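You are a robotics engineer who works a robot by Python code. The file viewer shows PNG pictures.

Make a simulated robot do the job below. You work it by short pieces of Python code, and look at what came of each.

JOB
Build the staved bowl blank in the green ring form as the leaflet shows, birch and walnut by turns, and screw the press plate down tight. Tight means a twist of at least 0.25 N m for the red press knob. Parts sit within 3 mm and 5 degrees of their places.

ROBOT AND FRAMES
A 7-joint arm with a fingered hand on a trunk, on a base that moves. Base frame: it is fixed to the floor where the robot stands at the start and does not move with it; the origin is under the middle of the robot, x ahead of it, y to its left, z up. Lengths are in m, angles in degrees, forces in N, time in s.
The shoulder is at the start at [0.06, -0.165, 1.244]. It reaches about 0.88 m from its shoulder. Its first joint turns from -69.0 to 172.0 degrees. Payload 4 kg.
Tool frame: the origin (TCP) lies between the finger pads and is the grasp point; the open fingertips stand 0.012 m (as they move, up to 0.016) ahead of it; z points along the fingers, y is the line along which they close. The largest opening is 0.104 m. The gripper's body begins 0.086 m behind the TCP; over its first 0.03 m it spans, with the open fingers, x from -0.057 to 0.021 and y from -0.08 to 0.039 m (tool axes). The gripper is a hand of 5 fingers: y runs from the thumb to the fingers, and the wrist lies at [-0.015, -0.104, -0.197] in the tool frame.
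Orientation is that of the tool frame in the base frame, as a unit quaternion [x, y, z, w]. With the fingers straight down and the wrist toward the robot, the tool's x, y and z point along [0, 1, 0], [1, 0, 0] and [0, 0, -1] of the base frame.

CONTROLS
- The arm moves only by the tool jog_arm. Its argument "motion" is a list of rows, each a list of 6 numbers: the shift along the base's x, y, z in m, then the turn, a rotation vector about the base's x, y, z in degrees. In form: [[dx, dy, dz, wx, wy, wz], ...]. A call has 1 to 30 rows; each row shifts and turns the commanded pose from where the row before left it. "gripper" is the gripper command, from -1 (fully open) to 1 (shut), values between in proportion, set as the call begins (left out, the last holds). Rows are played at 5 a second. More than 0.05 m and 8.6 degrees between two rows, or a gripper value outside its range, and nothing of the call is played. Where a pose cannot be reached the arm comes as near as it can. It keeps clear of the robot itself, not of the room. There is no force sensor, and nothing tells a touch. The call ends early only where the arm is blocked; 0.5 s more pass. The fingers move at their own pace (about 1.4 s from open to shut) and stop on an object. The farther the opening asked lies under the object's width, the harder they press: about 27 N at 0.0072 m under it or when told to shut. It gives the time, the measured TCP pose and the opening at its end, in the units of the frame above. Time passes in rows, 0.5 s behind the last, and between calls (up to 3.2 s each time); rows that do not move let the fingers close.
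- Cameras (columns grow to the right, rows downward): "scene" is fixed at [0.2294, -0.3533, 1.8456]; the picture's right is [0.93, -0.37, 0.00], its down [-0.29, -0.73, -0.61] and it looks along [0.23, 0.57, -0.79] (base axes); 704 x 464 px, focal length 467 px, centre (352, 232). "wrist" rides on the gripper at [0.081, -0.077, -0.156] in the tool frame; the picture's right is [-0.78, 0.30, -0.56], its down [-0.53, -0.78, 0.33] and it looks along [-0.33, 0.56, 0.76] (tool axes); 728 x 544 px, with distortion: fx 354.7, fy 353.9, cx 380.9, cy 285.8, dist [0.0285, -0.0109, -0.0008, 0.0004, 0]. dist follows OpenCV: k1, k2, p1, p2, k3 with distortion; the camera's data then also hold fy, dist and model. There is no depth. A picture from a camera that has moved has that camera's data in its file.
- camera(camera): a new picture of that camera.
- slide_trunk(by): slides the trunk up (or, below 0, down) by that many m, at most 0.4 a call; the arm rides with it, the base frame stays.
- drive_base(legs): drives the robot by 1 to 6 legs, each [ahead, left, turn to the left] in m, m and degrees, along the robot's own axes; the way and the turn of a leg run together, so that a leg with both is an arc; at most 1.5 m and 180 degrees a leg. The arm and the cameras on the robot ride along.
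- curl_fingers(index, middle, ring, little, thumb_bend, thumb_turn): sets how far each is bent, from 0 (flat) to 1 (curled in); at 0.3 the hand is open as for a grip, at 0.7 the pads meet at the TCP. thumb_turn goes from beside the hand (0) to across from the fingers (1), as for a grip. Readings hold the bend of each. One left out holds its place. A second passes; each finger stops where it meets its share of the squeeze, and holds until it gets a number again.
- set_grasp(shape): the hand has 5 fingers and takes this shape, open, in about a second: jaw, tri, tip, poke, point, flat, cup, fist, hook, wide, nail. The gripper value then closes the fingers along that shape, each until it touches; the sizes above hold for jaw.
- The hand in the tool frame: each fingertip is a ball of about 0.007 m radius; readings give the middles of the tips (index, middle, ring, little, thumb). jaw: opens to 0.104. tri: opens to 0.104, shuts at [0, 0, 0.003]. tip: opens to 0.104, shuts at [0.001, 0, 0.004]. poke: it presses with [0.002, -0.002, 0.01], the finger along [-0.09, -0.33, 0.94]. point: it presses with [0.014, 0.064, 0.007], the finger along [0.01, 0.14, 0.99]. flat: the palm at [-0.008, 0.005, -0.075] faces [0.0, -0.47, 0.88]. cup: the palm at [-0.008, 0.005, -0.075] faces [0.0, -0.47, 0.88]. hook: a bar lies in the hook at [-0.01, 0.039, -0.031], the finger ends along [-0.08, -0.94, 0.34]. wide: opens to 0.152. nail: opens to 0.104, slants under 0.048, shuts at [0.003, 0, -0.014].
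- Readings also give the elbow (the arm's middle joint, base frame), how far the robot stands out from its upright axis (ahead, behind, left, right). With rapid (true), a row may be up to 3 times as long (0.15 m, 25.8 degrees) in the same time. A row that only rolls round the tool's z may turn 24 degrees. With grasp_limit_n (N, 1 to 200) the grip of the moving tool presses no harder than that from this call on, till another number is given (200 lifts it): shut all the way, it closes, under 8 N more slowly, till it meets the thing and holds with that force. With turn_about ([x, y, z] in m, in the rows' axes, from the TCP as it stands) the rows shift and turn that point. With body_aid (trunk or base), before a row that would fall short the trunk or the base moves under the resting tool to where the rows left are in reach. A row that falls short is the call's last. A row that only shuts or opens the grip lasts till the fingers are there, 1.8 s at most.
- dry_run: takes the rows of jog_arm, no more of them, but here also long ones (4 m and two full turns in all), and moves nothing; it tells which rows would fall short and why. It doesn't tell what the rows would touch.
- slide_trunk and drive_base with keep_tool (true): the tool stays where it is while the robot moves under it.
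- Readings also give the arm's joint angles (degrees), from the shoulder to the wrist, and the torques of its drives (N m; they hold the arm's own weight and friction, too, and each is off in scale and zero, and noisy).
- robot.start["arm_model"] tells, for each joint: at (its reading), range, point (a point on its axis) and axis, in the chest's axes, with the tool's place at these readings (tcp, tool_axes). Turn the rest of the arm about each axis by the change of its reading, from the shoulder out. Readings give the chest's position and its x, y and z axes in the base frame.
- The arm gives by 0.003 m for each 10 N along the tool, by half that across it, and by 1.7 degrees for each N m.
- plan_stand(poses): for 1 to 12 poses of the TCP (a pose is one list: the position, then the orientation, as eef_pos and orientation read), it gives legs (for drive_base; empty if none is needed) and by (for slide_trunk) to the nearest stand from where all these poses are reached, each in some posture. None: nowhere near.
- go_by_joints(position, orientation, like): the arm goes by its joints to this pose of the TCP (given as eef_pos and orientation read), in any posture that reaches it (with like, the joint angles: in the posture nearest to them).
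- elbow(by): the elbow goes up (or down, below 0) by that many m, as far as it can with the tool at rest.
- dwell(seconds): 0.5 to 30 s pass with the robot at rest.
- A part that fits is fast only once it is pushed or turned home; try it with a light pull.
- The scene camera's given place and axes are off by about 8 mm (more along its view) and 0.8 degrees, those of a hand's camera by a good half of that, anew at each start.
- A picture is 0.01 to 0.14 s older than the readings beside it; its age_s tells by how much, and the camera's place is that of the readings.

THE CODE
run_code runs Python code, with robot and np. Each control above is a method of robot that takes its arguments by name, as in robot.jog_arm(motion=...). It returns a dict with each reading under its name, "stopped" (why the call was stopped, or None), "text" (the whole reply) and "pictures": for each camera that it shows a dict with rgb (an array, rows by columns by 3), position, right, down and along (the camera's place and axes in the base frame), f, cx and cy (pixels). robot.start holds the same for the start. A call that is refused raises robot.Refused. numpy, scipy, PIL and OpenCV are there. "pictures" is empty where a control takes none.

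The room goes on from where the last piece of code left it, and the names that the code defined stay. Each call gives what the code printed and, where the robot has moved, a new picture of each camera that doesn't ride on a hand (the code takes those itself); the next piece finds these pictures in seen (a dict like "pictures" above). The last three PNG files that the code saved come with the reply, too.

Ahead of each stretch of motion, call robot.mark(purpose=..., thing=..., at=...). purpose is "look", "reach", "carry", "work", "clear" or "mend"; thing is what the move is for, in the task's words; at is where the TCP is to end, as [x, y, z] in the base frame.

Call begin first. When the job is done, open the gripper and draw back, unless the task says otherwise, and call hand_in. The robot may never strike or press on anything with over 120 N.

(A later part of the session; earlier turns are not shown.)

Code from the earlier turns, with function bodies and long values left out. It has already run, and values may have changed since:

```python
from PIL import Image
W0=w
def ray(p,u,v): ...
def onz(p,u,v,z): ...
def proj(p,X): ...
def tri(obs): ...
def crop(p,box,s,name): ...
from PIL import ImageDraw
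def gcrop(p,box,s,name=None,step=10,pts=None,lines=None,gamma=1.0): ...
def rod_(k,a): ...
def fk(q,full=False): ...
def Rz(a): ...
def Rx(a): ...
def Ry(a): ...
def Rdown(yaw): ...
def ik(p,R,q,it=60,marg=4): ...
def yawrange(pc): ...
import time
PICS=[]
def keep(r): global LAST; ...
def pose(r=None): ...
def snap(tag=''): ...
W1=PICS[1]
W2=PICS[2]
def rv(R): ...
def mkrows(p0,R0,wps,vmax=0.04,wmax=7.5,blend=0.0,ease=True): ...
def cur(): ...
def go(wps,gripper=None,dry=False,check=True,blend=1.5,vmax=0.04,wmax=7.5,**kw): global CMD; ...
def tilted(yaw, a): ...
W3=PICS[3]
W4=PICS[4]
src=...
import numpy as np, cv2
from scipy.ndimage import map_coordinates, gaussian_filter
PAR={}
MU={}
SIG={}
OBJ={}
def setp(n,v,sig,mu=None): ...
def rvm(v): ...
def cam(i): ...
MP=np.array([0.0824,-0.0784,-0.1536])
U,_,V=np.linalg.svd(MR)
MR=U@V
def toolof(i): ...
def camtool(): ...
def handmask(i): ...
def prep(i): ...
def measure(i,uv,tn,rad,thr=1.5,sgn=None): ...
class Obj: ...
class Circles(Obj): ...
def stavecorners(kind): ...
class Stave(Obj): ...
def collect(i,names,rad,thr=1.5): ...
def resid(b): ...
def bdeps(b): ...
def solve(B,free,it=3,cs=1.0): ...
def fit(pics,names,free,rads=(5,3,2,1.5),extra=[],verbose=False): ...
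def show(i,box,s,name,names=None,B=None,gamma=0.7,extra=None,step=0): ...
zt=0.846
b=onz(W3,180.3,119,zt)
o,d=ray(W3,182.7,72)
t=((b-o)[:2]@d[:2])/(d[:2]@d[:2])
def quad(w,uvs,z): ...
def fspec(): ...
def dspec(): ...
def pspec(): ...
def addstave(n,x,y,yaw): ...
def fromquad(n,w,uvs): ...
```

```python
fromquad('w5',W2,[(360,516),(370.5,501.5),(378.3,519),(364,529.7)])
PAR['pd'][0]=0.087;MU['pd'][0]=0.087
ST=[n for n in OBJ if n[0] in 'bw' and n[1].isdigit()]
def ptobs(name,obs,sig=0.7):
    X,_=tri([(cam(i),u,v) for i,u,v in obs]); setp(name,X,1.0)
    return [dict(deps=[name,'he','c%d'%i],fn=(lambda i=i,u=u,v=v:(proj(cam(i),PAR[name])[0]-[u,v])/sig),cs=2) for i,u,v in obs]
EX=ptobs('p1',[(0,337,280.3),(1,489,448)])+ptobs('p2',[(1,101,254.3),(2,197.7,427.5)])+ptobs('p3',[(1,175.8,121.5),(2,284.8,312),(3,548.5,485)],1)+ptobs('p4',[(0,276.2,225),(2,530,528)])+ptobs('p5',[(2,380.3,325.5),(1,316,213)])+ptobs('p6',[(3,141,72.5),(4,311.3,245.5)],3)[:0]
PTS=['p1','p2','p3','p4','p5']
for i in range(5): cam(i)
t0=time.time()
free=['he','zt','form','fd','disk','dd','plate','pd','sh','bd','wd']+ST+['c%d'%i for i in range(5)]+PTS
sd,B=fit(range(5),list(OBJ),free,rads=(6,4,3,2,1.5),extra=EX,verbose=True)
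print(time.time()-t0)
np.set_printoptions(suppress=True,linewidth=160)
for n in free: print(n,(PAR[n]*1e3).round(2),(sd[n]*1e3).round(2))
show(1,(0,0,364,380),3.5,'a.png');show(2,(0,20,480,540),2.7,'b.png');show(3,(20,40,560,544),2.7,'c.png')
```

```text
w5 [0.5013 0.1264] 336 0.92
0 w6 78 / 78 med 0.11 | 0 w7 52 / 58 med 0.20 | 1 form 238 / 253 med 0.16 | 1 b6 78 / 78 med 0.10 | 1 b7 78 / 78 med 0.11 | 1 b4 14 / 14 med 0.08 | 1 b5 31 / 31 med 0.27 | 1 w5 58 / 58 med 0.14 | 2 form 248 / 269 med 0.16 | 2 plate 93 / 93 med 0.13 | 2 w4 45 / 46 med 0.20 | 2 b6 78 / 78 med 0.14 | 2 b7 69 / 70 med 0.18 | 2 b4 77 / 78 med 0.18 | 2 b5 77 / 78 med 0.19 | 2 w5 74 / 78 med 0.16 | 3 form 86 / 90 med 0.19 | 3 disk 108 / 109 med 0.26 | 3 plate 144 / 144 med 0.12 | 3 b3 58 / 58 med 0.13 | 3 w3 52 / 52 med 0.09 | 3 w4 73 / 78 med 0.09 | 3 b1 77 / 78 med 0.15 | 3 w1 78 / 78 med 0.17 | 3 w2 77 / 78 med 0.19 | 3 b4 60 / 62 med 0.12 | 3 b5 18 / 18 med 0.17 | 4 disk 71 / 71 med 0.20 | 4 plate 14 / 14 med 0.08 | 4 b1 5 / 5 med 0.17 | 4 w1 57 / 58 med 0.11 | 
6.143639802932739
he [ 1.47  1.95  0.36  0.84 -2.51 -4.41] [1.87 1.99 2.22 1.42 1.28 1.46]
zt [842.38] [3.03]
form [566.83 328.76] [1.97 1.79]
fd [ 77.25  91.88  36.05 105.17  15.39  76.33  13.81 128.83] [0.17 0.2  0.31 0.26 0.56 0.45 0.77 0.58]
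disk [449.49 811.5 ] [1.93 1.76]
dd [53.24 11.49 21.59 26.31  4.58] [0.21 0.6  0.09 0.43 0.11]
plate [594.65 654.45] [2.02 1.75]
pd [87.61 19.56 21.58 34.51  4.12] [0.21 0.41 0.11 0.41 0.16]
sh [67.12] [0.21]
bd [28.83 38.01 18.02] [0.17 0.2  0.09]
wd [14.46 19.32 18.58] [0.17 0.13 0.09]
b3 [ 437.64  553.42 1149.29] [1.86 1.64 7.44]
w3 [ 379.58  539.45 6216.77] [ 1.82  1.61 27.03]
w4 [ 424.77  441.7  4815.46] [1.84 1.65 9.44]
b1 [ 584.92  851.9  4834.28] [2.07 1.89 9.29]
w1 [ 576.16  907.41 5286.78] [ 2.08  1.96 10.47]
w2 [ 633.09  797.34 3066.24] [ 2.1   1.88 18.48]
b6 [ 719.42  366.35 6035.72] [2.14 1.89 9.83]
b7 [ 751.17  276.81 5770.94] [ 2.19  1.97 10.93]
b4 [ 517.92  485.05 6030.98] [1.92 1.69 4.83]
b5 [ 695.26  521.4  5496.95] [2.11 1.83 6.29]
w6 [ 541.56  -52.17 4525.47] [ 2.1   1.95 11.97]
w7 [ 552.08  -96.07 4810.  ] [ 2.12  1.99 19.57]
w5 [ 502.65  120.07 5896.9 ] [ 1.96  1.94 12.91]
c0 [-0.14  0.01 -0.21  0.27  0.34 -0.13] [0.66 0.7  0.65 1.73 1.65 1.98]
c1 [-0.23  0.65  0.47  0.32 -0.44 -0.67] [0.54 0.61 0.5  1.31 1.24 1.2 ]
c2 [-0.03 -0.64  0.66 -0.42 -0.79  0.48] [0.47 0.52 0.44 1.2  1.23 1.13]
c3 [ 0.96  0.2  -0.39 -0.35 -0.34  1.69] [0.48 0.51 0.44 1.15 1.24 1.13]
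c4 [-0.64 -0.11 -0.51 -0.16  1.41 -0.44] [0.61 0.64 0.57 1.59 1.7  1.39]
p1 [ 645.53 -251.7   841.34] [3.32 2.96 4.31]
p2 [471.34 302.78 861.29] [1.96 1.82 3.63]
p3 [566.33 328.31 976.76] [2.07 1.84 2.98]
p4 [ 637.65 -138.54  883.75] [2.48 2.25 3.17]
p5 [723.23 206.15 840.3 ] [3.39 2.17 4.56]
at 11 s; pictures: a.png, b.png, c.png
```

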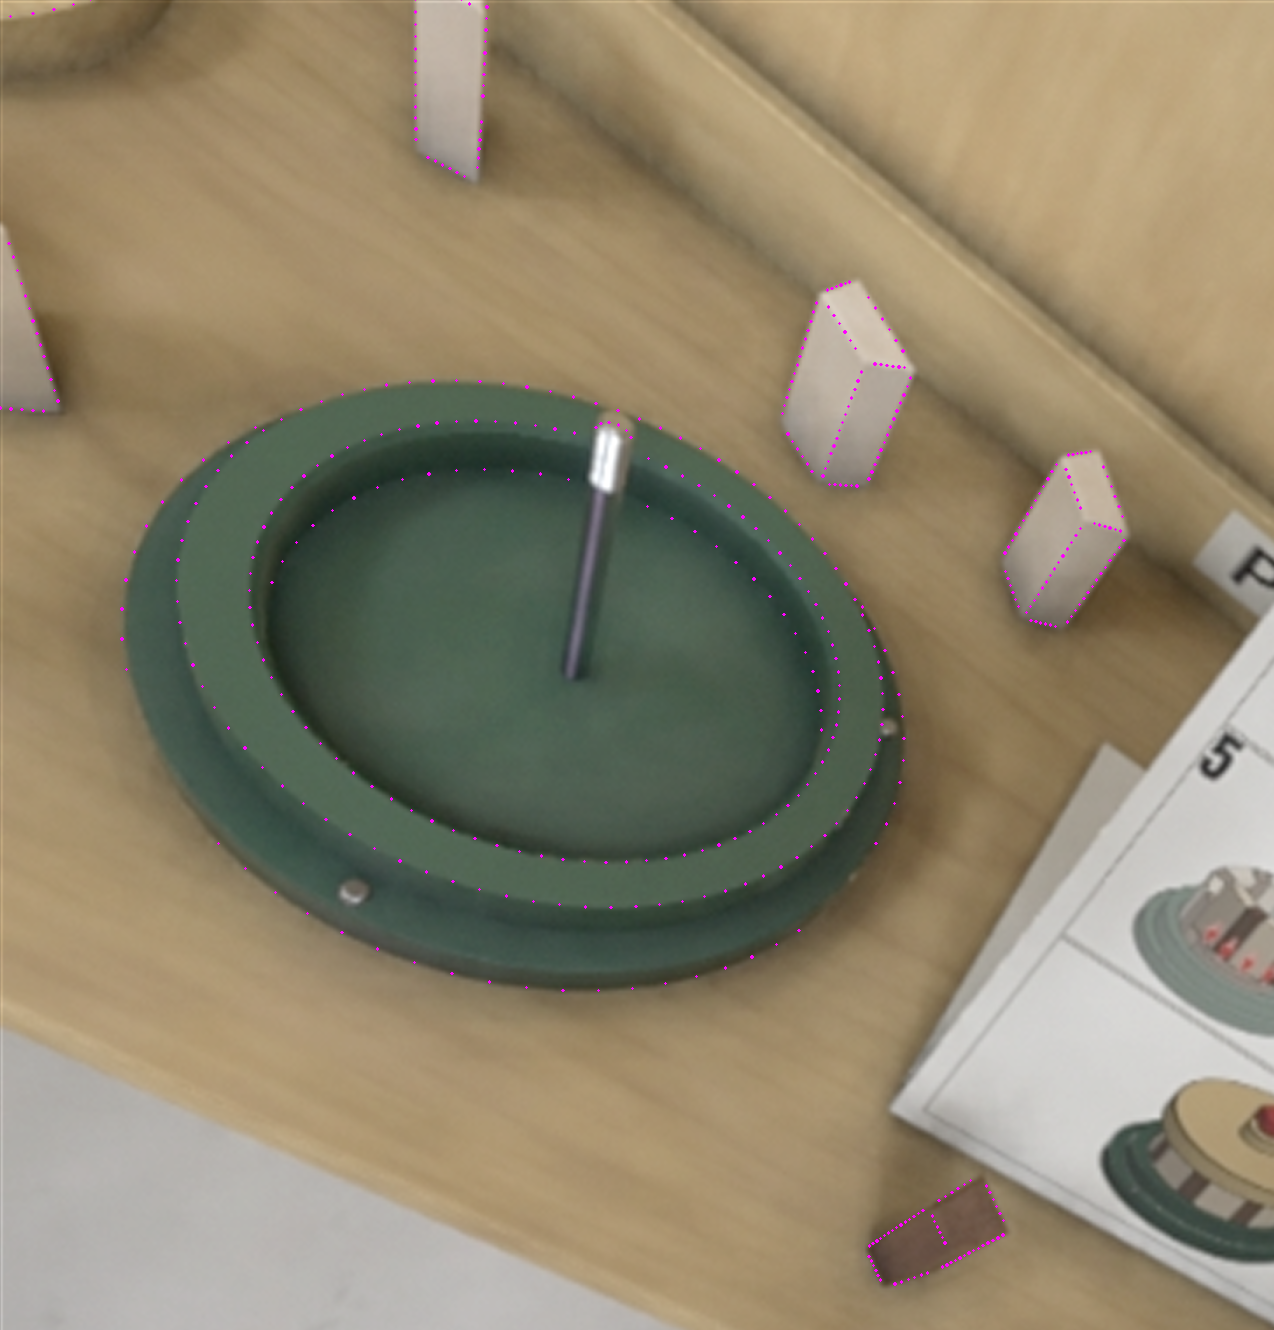

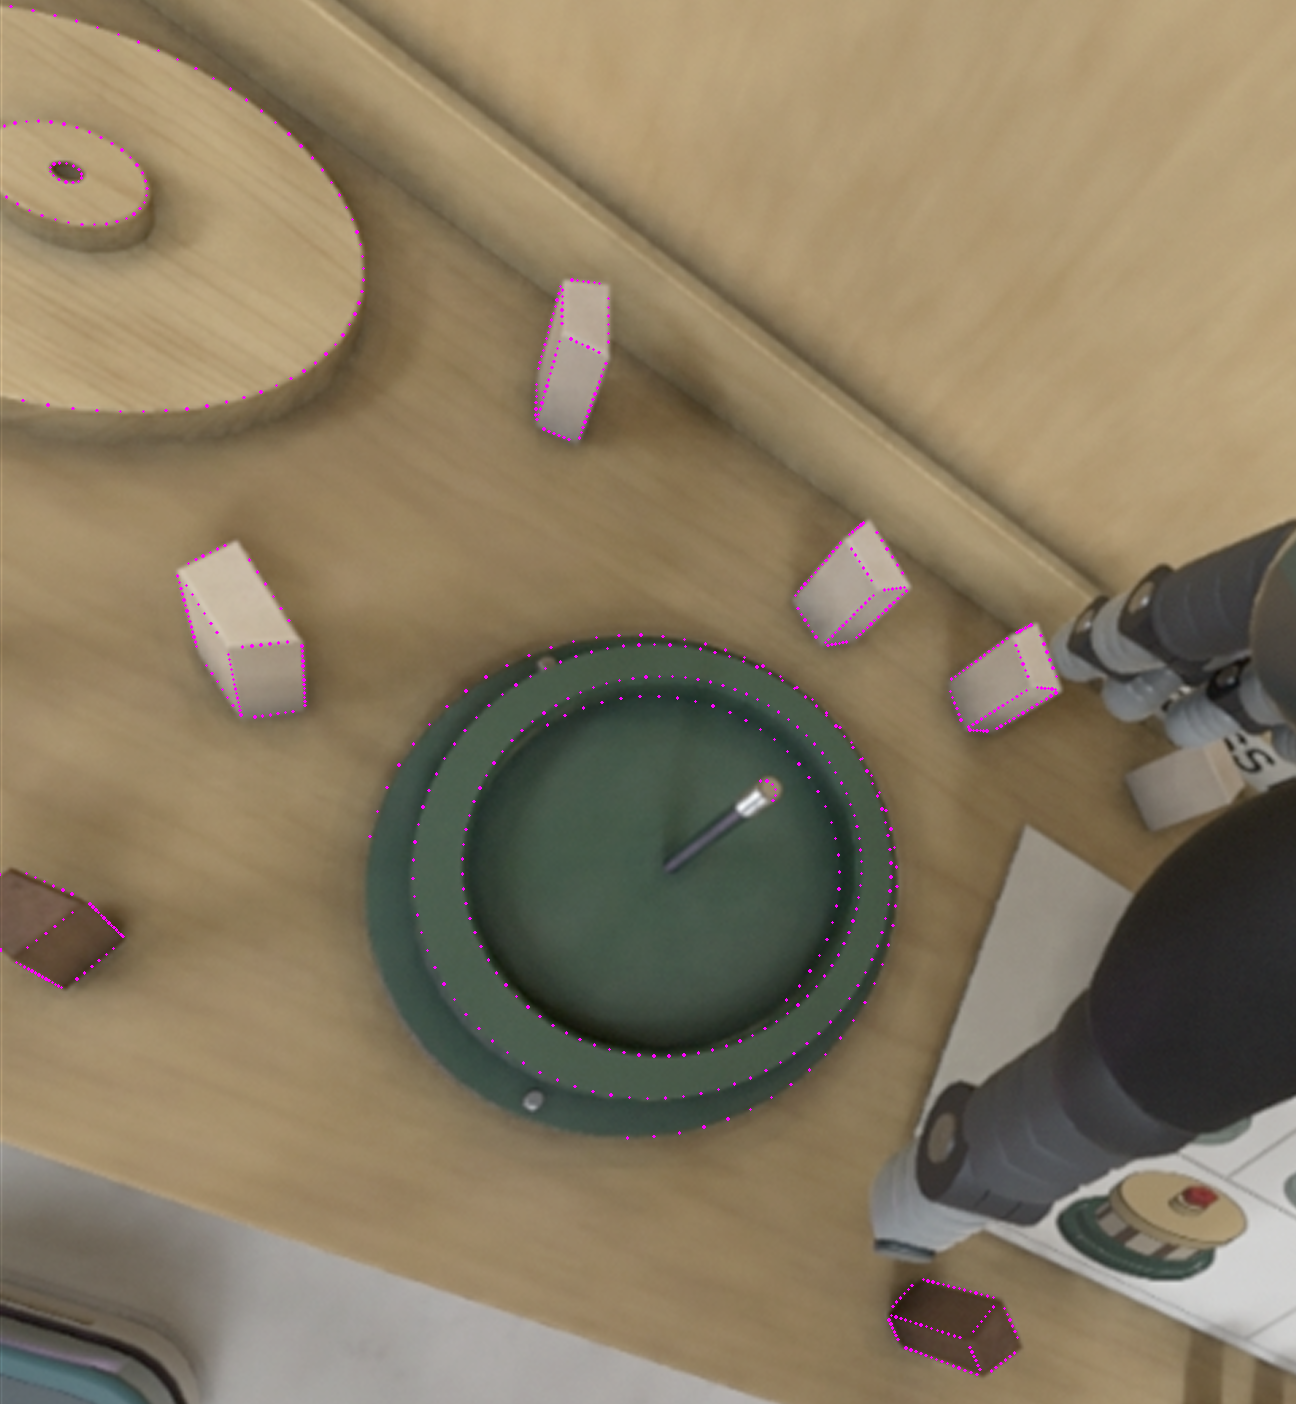

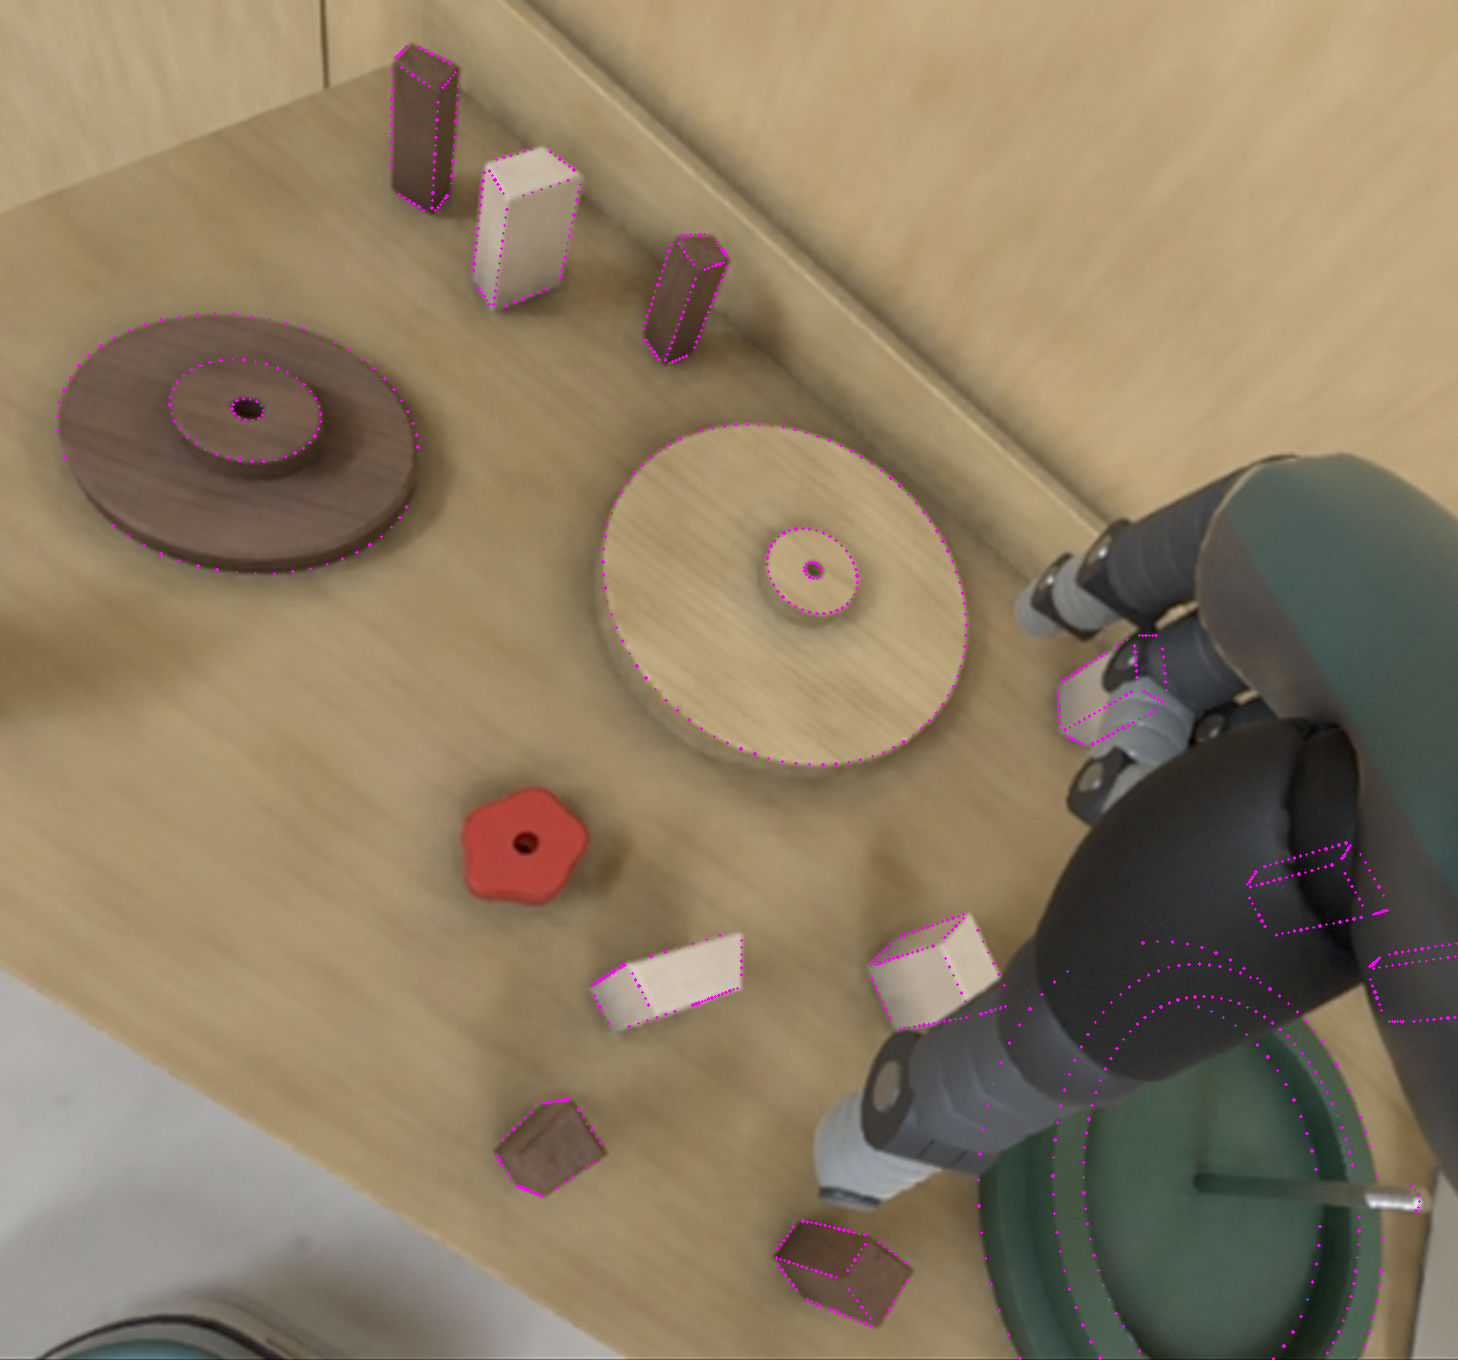

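```python
PAR['fd'][7]=MU['fd'][7]=0.1344
def fspec():
    f=PAR['fd']; return [(f[0],f[2],'all',90),(f[1],f[2],'all',90),(f[3],f[4],'notnear',70),(f[3],0,'near',70),(f[5],f[6],'far',60),(0.0036,f[7],'notnear',12)]
OBJ['form'].spec=fspec
ct=camtool()
def onx(u,v,x):
    o,d=ray(ct,u,v); return (o+d*(x-o[0])/d[0]).round(4)
print('index tip px',proj(ct,[PICS[4]['rd']['fingertips'][k] for k in (0,4)]).round(1),'mid DIP',onx(424,328,-0.002),'mid PIP',onx(437,283,-0.002),'idx PIP',onx(430,241,0.012),'idx DIP',onx(407,260,0.009))
Rg=tilted(30,23); pin=np.array([-0.0004,0,0.0045])
tgt=np.r_[PAR['disk'],PAR['zt'][0]+0.0203]-Rg@pin
print(tgt)
robot.mark(purpose='reach',thing='walnut bottom disk',at=tgt.tolist())
r=go([(tgt+[0,0,0.025],Rg),(tgt,Rg,0.012)],gripper=-0.25,vmax=0.03); print(r['fingertips'])
w=snap('at disk'); i=len(PICS)-1
sd,B=fit([i],['disk','w1','b1','w2','plate'],['c%d'%i],verbose=True)
print(PAR['c%d'%i]*1e3)
pt,Rt=toolof(i); print('boss axis in tool',Rt.T@(np.r_[PAR['disk'],PAR['zt'][0]+0.0203]-pt))
show(i,(200,150,560,544),3.3,'a.png',extra=np.array(r['fingertips'])@Rt.T+pt)
```

```text
index tip px [[402.  279.4]
 [345.7 443.4]] mid DIP [-0.002   0.0043 -0.0309] mid PIP [-0.002   0.0317 -0.0314] idx PIP [ 0.012   0.0481 -0.0358] idx DIP [ 0.009   0.0494 -0.0123]
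[0.45018529 0.81029822 0.86697368]
rows 7 at [0.4502 0.8108 0.8674] err mm [0.  0.5 0.4] deg [-0.33 -0.19  0.08] w 0.0643 q [65.7, -6.2, -95.5, 71.8, -146.2, 49.9, -91.4]
[[-0.0003, 0.0389, 0.0041], [-0.0088, -0.0038, -0.0471], [-0.0246, -0.0072, -0.0557], [-0.0375, -0.0086, -0.0629], [0.0002, -0.0399, 0.0031]]
pic 5 at disk [0.4502 0.8108 0.8674]
5 disk 64 / 67 med 0.28 | 5 w1 58 / 58 med 0.17 | 5 b1 52 / 53 med 0.48 | 5 w2 40 / 40 med 0.20 | 5 plate 3 / 3 med 0.17 | 
[-1.2904051  -1.09676085  0.09035854  0.90338227  1.0893474  -2.03233394]
boss axis in tool [-0.00041379  0.00044751  0.00587564]
at 13 s; pictures: scene, a.png
```

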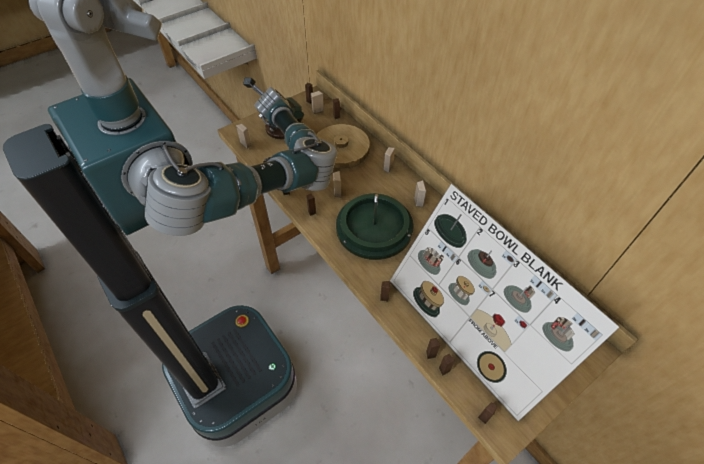

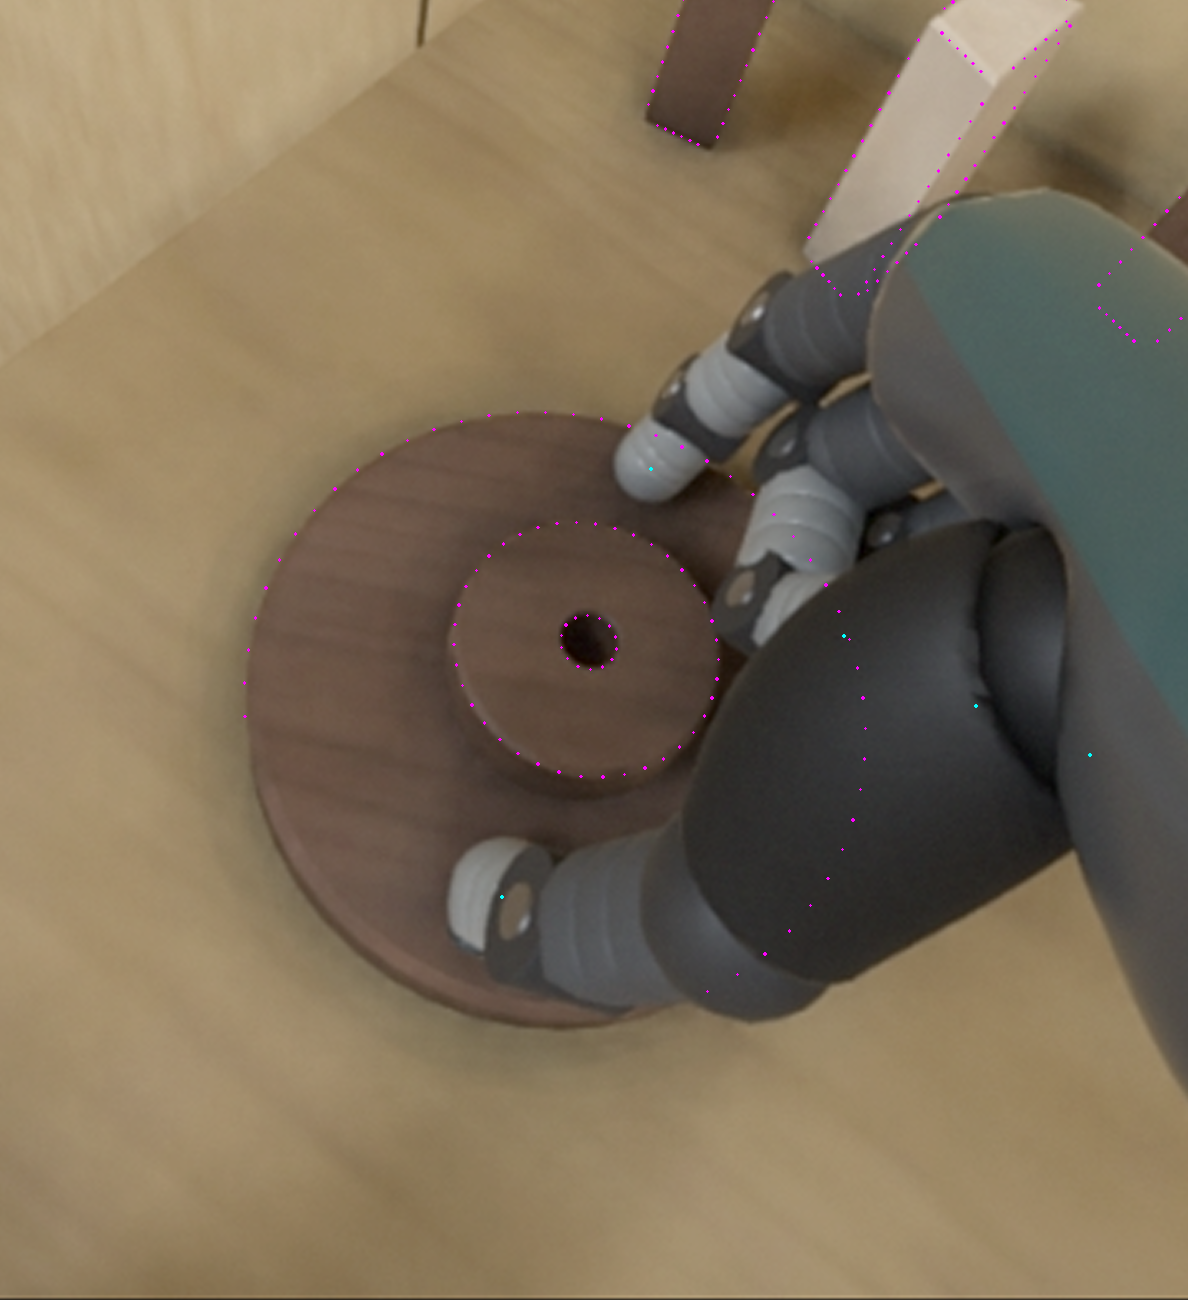

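```python
def shut(lim=None,g=1.0,n=1):
    a=dict(motion=[[0,0,0,0,0,0]]*n,gripper=g)
    if lim: a['grasp_limit_n']=lim
    r=keep(robot.jog_arm(**a)); print('t',r['t'],'w',r['gripper_width'],'tips',r['fingertips'][0],r['fingertips'][4],'bend',r['bend']); return r
r=shut(15)
w=snap('disk gripped'); i=len(PICS)-1
T_DISK=i
OBJ['disk'].active=lambda i:i<T_DISK
def held_frame(n):
    def fr(i):
        pt,Rt=toolof(i); h=PAR[n]; return pt+Rt@h[:3],Rt@rvm(h[3:])@HR[n]
    return fr
HR={}
def held_from(n,i,o,R,sp=0.003,sr=0.08):
    pt,Rt=toolof(i); HR[n]=Rt.T@R; setp(n,np.r_[Rt.T@(o-pt),0,0,0],[sp]*3+[sr]*3)
held_from('hdisk',i,np.r_[PAR['disk'],PAR['zt']],np.eye(3))
OBJ['hdisk']=Circles(held_frame('hdisk'),dspec,['hdisk','dd']); OBJ['hdisk'].active=lambda i:i>=T_DISK
sd,B=fit([i],['hdisk','w1','b1','w2'],['hdisk','c%d'%i],verbose=True)
o,R=OBJ['hdisk'].frame(i); print(o-np.r_[PAR['disk'],PAR['zt']],R[:,2],sd)
show(i,(200,150,560,544),3.3,'a.png')
```

```text
t 13.6 w 0.0468 tips [0.0001, 0.0283, 0.0041] [0.001, -0.0332, 0.0038] bend [0.53, 0.93, 0.95, 0.96, 0.51, 1.0]
pic 6 disk gripped [0.4507 0.8106 0.8676]
6 hdisk 60 / 62 med 0.20 | 6 w1 58 / 58 med 0.10 | 6 b1 53 / 54 med 0.40 | 6 w2 39 / 39 med 0.23 | 
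[ 0.00006428 -0.00009295  0.00099935] [-0.00671434  0.0146564   0.99987005] {'hdisk': array([0.00016937, 0.00032978, 0.00057825, 0.03189223, 0.00621566, 0.0735757 ]), 'c6': array([0.00029913, 0.00039072, 0.00035666, 0.00123947, 0.00142141, 0.00127325])}
at 14 s; pictures: scene, a.png
```

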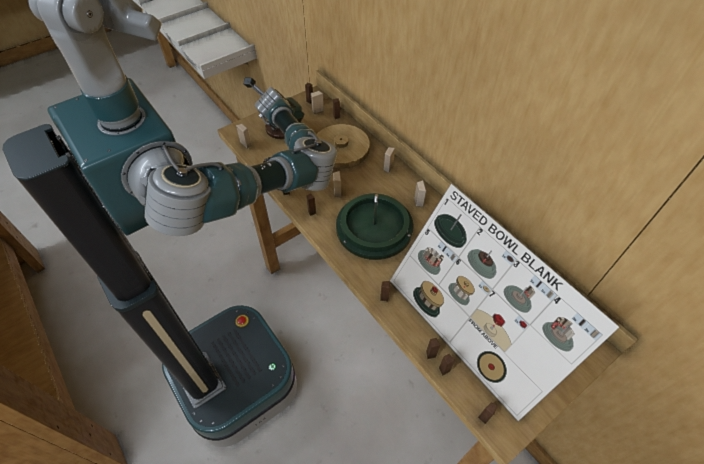

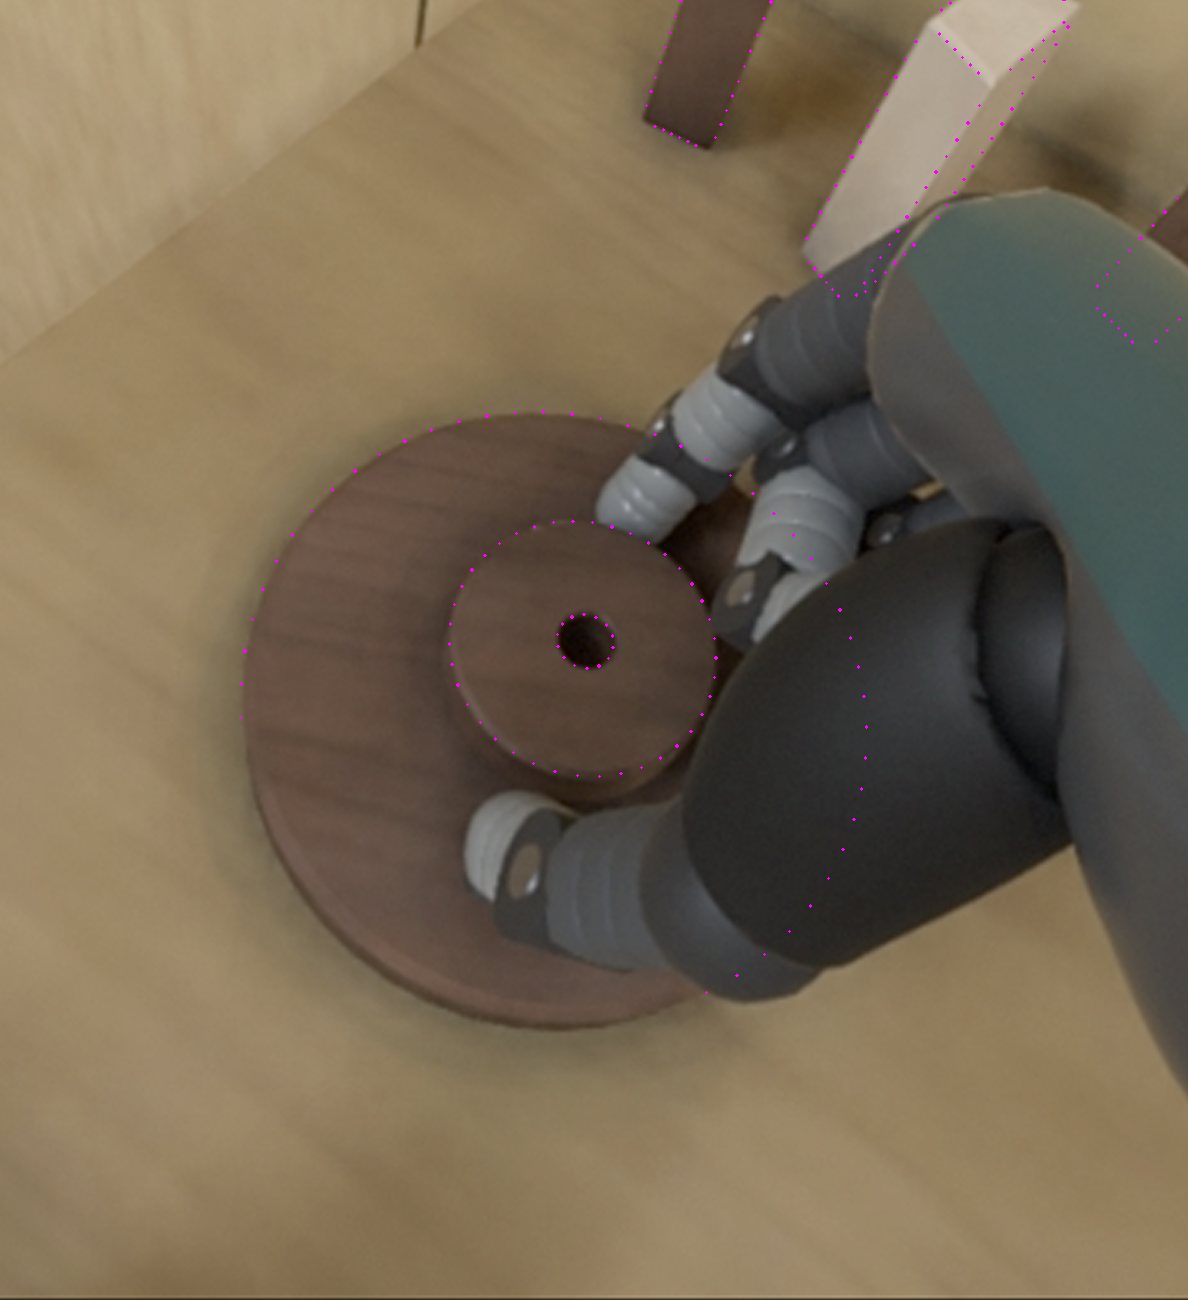

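```python
robot.mark(purpose='carry',thing='walnut bottom disk',at=[0.567,0.329,0.881])
p,R=cur()
r=go([(p+[0,0,0.02],R,0.012),(p+[0,0,0.06],R,0.025)]); print(r['fingertips'],r['bend'])
w=snap('disk lifted'); i=len(PICS)-1
OBJ['hdisk'].active=lambda i:i>T_DISK
OBJ['disk'].active=lambda i:i<=T_DISK
sd,B=fit([i],['hdisk','w1','b1','w2'],['hdisk','c%d'%i],verbose=True,rads=(8,5,3,2,1.5))
o,R=OBJ['hdisk'].frame(i); print(o-np.r_[PAR['disk'],PAR['zt']],R[:,2],PAR['hdisk'])
show(i,(200,150,560,544),3.3,'a.png')
```

```text
rows 5 at [0.4478 0.8127 0.9278] err mm [-2.4  2.4  0.8] deg [-0.42 -0.11  0.04] w 0.0087 q [71.4, -5.2, -92.6, 77.4, -141.1, 55.7, -92.0]
[[0.0021, 0.0098, 0.0035], [-0.0088, -0.0038, -0.0471], [-0.025, -0.0077, -0.0544], [-0.0359, -0.0084, -0.0618], [0.0002, -0.0135, 0.0026]] [0.67, 0.93, 0.95, 0.96, 0.66, 1.0]
pic 7 disk lifted [0.4478 0.8127 0.9278]
7 hdisk 13 / 50 med 0.81 | 7 w1 58 / 58 med 0.10 | 7 b1 5 / 5 med 0.13 | 
[ 0.00026913 -0.00229773  0.05974072] [-0.07594168  0.09378802  0.99269163] [-0.01062539 -0.00220435  0.02279171 -0.01446853 -0.11890763 -0.01271289]
at 15 s; pictures: scene, a.png
```

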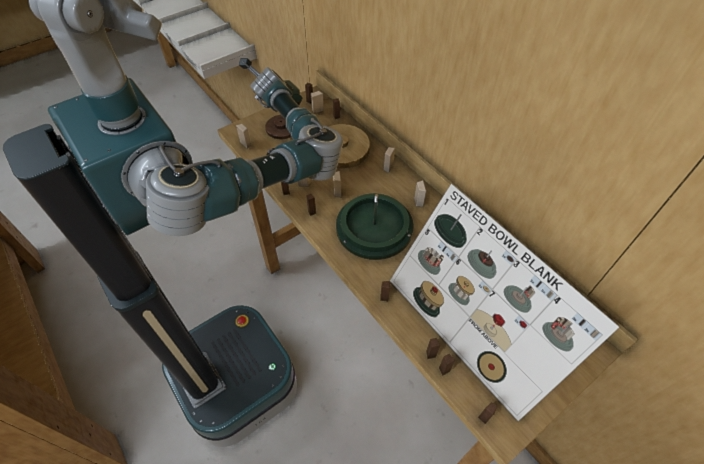

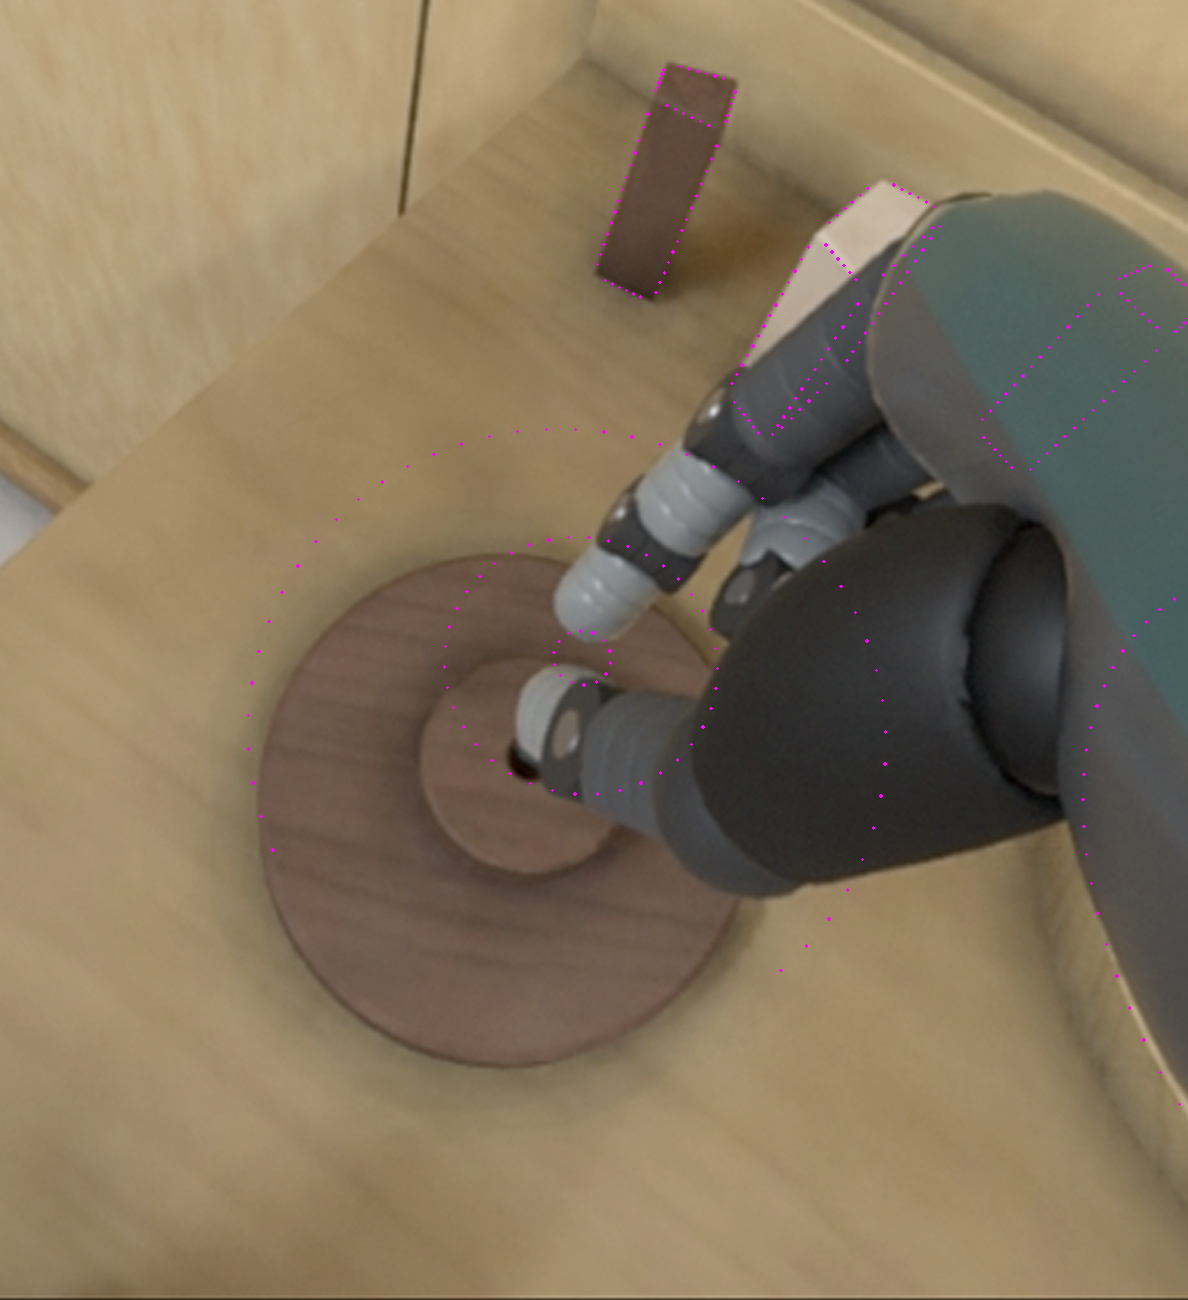

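```python
del OBJ['hdisk']
OBJ['disk'].active=lambda i:i<=6
setp('disk2',PAR['disk'],0.01)
OBJ['disk2']=Circles(lambda i:(np.r_[PAR['disk2'],PAR['zt']],np.eye(3)),dspec,['disk2','dd','zt']); OBJ['disk2'].active=lambda i:i>=7
PAR['c7'][:]=0
CS=lambda:['c%d'%i for i in range(len(PICS))]
free=['he','zt','form','fd','disk','disk2','dd','plate','pd','sh','bd','wd']+ST+CS()+PTS
sd,B=fit(range(8),list(OBJ),free,rads=(6,4,3,2,1.5),extra=EX)
for n in ['he','zt','form','fd','disk','disk2','dd','pd','sh','bd','wd','c4','c5','c6','c7']: print(n,(PAR[n]*1e3).round(2),(sd[n]*1e3).round(2))
for i in (5,6,7):
    pt,Rt=toolof(i); print(i,pt,rv(Rt@Rg.T).round(2),PICS[i]['rd']['joint torques'],PICS[i]['rd']['t'])
ims=[show(i,(320,270,460,480),4.4,None,names=[],gamma=0.55) for i in (5,6,7)]
im=Image.new('RGB',(sum(x.width for x in ims),ims[0].height)); [im.paste(x,(k*x.width,0)) for k,x in enumerate(ims)]; im.save('a.png')
```

```text
he [ 1.67  1.95 -0.03  0.04 -2.65 -3.37] [1.56 1.94 1.98 1.21 1.09 1.19]
zt [842.23] [2.64]
form [566.87 328.5 ] [1.93 1.64]
fd [ 77.34  91.98  36.14 105.28  15.46  76.45  13.79 133.34] [0.16 0.18 0.3  0.24 0.55 0.44 0.77 0.46]
disk [449.85 811.79] [1.84 1.42]
disk2 [449.81 811.59] [1.87 1.42]
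dd [53.2  11.87 21.75 26.79  4.62] [0.17 0.46 0.08 0.38 0.06]
pd [87.71 19.51 21.6  34.48  4.12] [0.19 0.38 0.1  0.39 0.16]
sh [67.31] [0.18]
bd [29.01 38.01 18.07] [0.16 0.18 0.08]
wd [14.47 19.31 18.65] [0.15 0.1  0.07]
c4 [-0.07  0.27 -0.71  0.39  1.29  0.21] [0.47 0.49 0.47 1.4  1.5  1.07]
c5 [-0.82 -0.61  0.09  0.59  0.98 -1.11] [0.4  0.42 0.44 1.37 1.4  1.06]
c6 [-0.26 -0.04 -0.04  0.93  0.37 -0.26] [0.4  0.42 0.44 1.37 1.4  1.06]
c7 [ 0.23  0.    0.04 -0.82  0.03 -0.05] [0.55 0.53 0.49 1.44 1.56 1.34]
5 [0.45051974 0.81014311 0.86825464] [-0.26 -0.12  0.13] [16.31, -4.72, 6.52, 2.76, -0.63, -0.16, -0.07] 12.6
6 [0.45090952 0.80986742 0.86840547] [-0.25 -0.11  0.15] [16.79, -4.29, 6.4, 2.26, -0.6, -0.11, -0.13] 13.6
7 [0.45118327 0.81152212 0.92752025] [-0.33 -0.16  0.09] [18.22, -4.06, 7.54, 2.13, -0.58, -0.39, -0.16] 15.1
at 15 s; pictures: a.png
```

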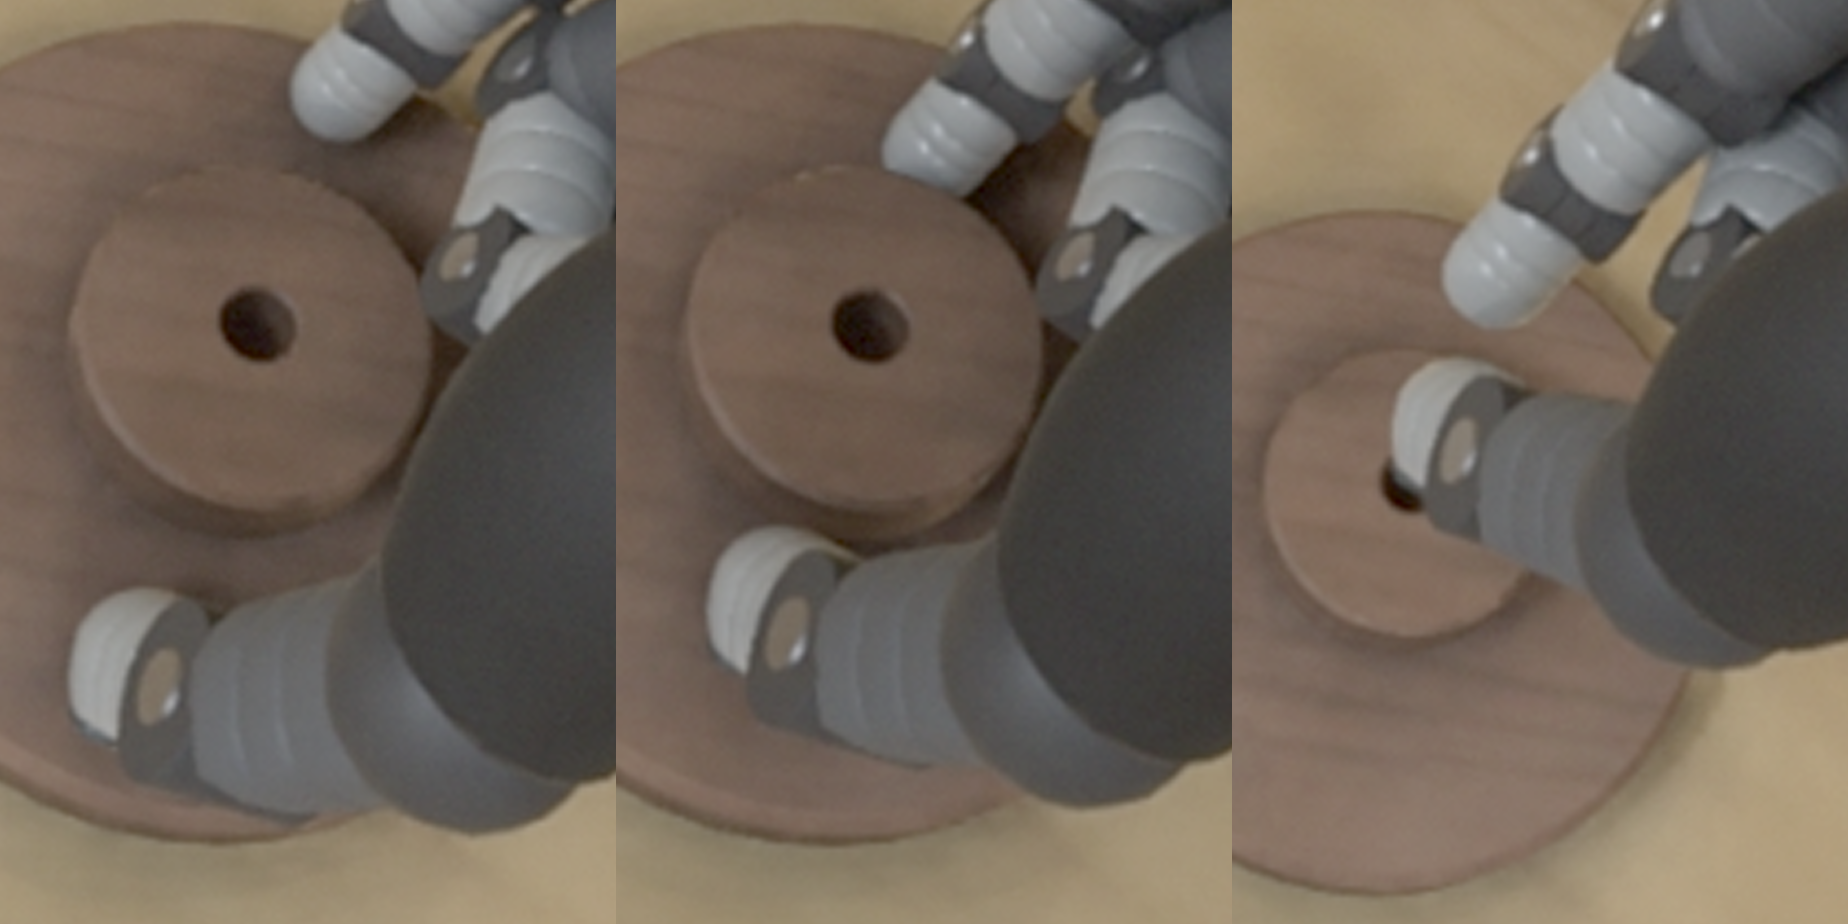

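```python
def gv(width): return float(np.clip(1-2*width/0.1035,-1,1))
tgt=np.r_[PAR['disk2'],PAR['zt'][0]+0.0200]-Rg@np.array([0.0004,0,0.0042])
robot.mark(purpose='mend',thing='walnut bottom disk',at=tgt.tolist())
r=go([(tgt+[0,0,0.030],Rg,0.008),(tgt,Rg,0.010)],gripper=gv(0.058),grasp_limit_n=200); print(r['fingertips'],r['t'])
w=snap('at disk'); i=len(PICS)-1
sd,B=fit([i],['disk2','w1','b1','w2','plate'],['c%d'%i],verbose=True)
pt,Rt=toolof(i); print(pt,'boss axis in tool',Rt.T@(np.r_[PAR['disk2'],PAR['zt'][0]+0.0203]-pt))
show(i,(200,150,560,544),3.3,'a.png',extra=np.array(r['fingertips'])@Rt.T+pt)
```

```text
rows 9 at [0.4502 0.8099 0.8688] err mm [-0.6  0.1  2.9] deg [-0.42 -0.11  0.04] w 0.0565 q [65.6, -6.2, -95.0, 71.9, -146.2, 50.3, -91.8]
[[0.0006, 0.0351, 0.0043], [-0.0088, -0.0038, -0.0471], [-0.025, -0.0077, -0.0544], [-0.0359, -0.0084, -0.0618], [0.0006, -0.0378, 0.0027]] 17.3
pic 8 at disk [0.4502 0.8099 0.8688]
8 disk2 61 / 63 med 0.21 | 8 w1 58 / 58 med 0.13 | 8 b1 51 / 52 med 0.16 | 8 w2 39 / 39 med 0.24 | 8 plate 3 / 3 med 0.15 | 
[0.45057474 0.81066764 0.86825438] boss axis in tool [-0.00113053 -0.00020091  0.00573068]
at 17 s; pictures: scene, a.png
```

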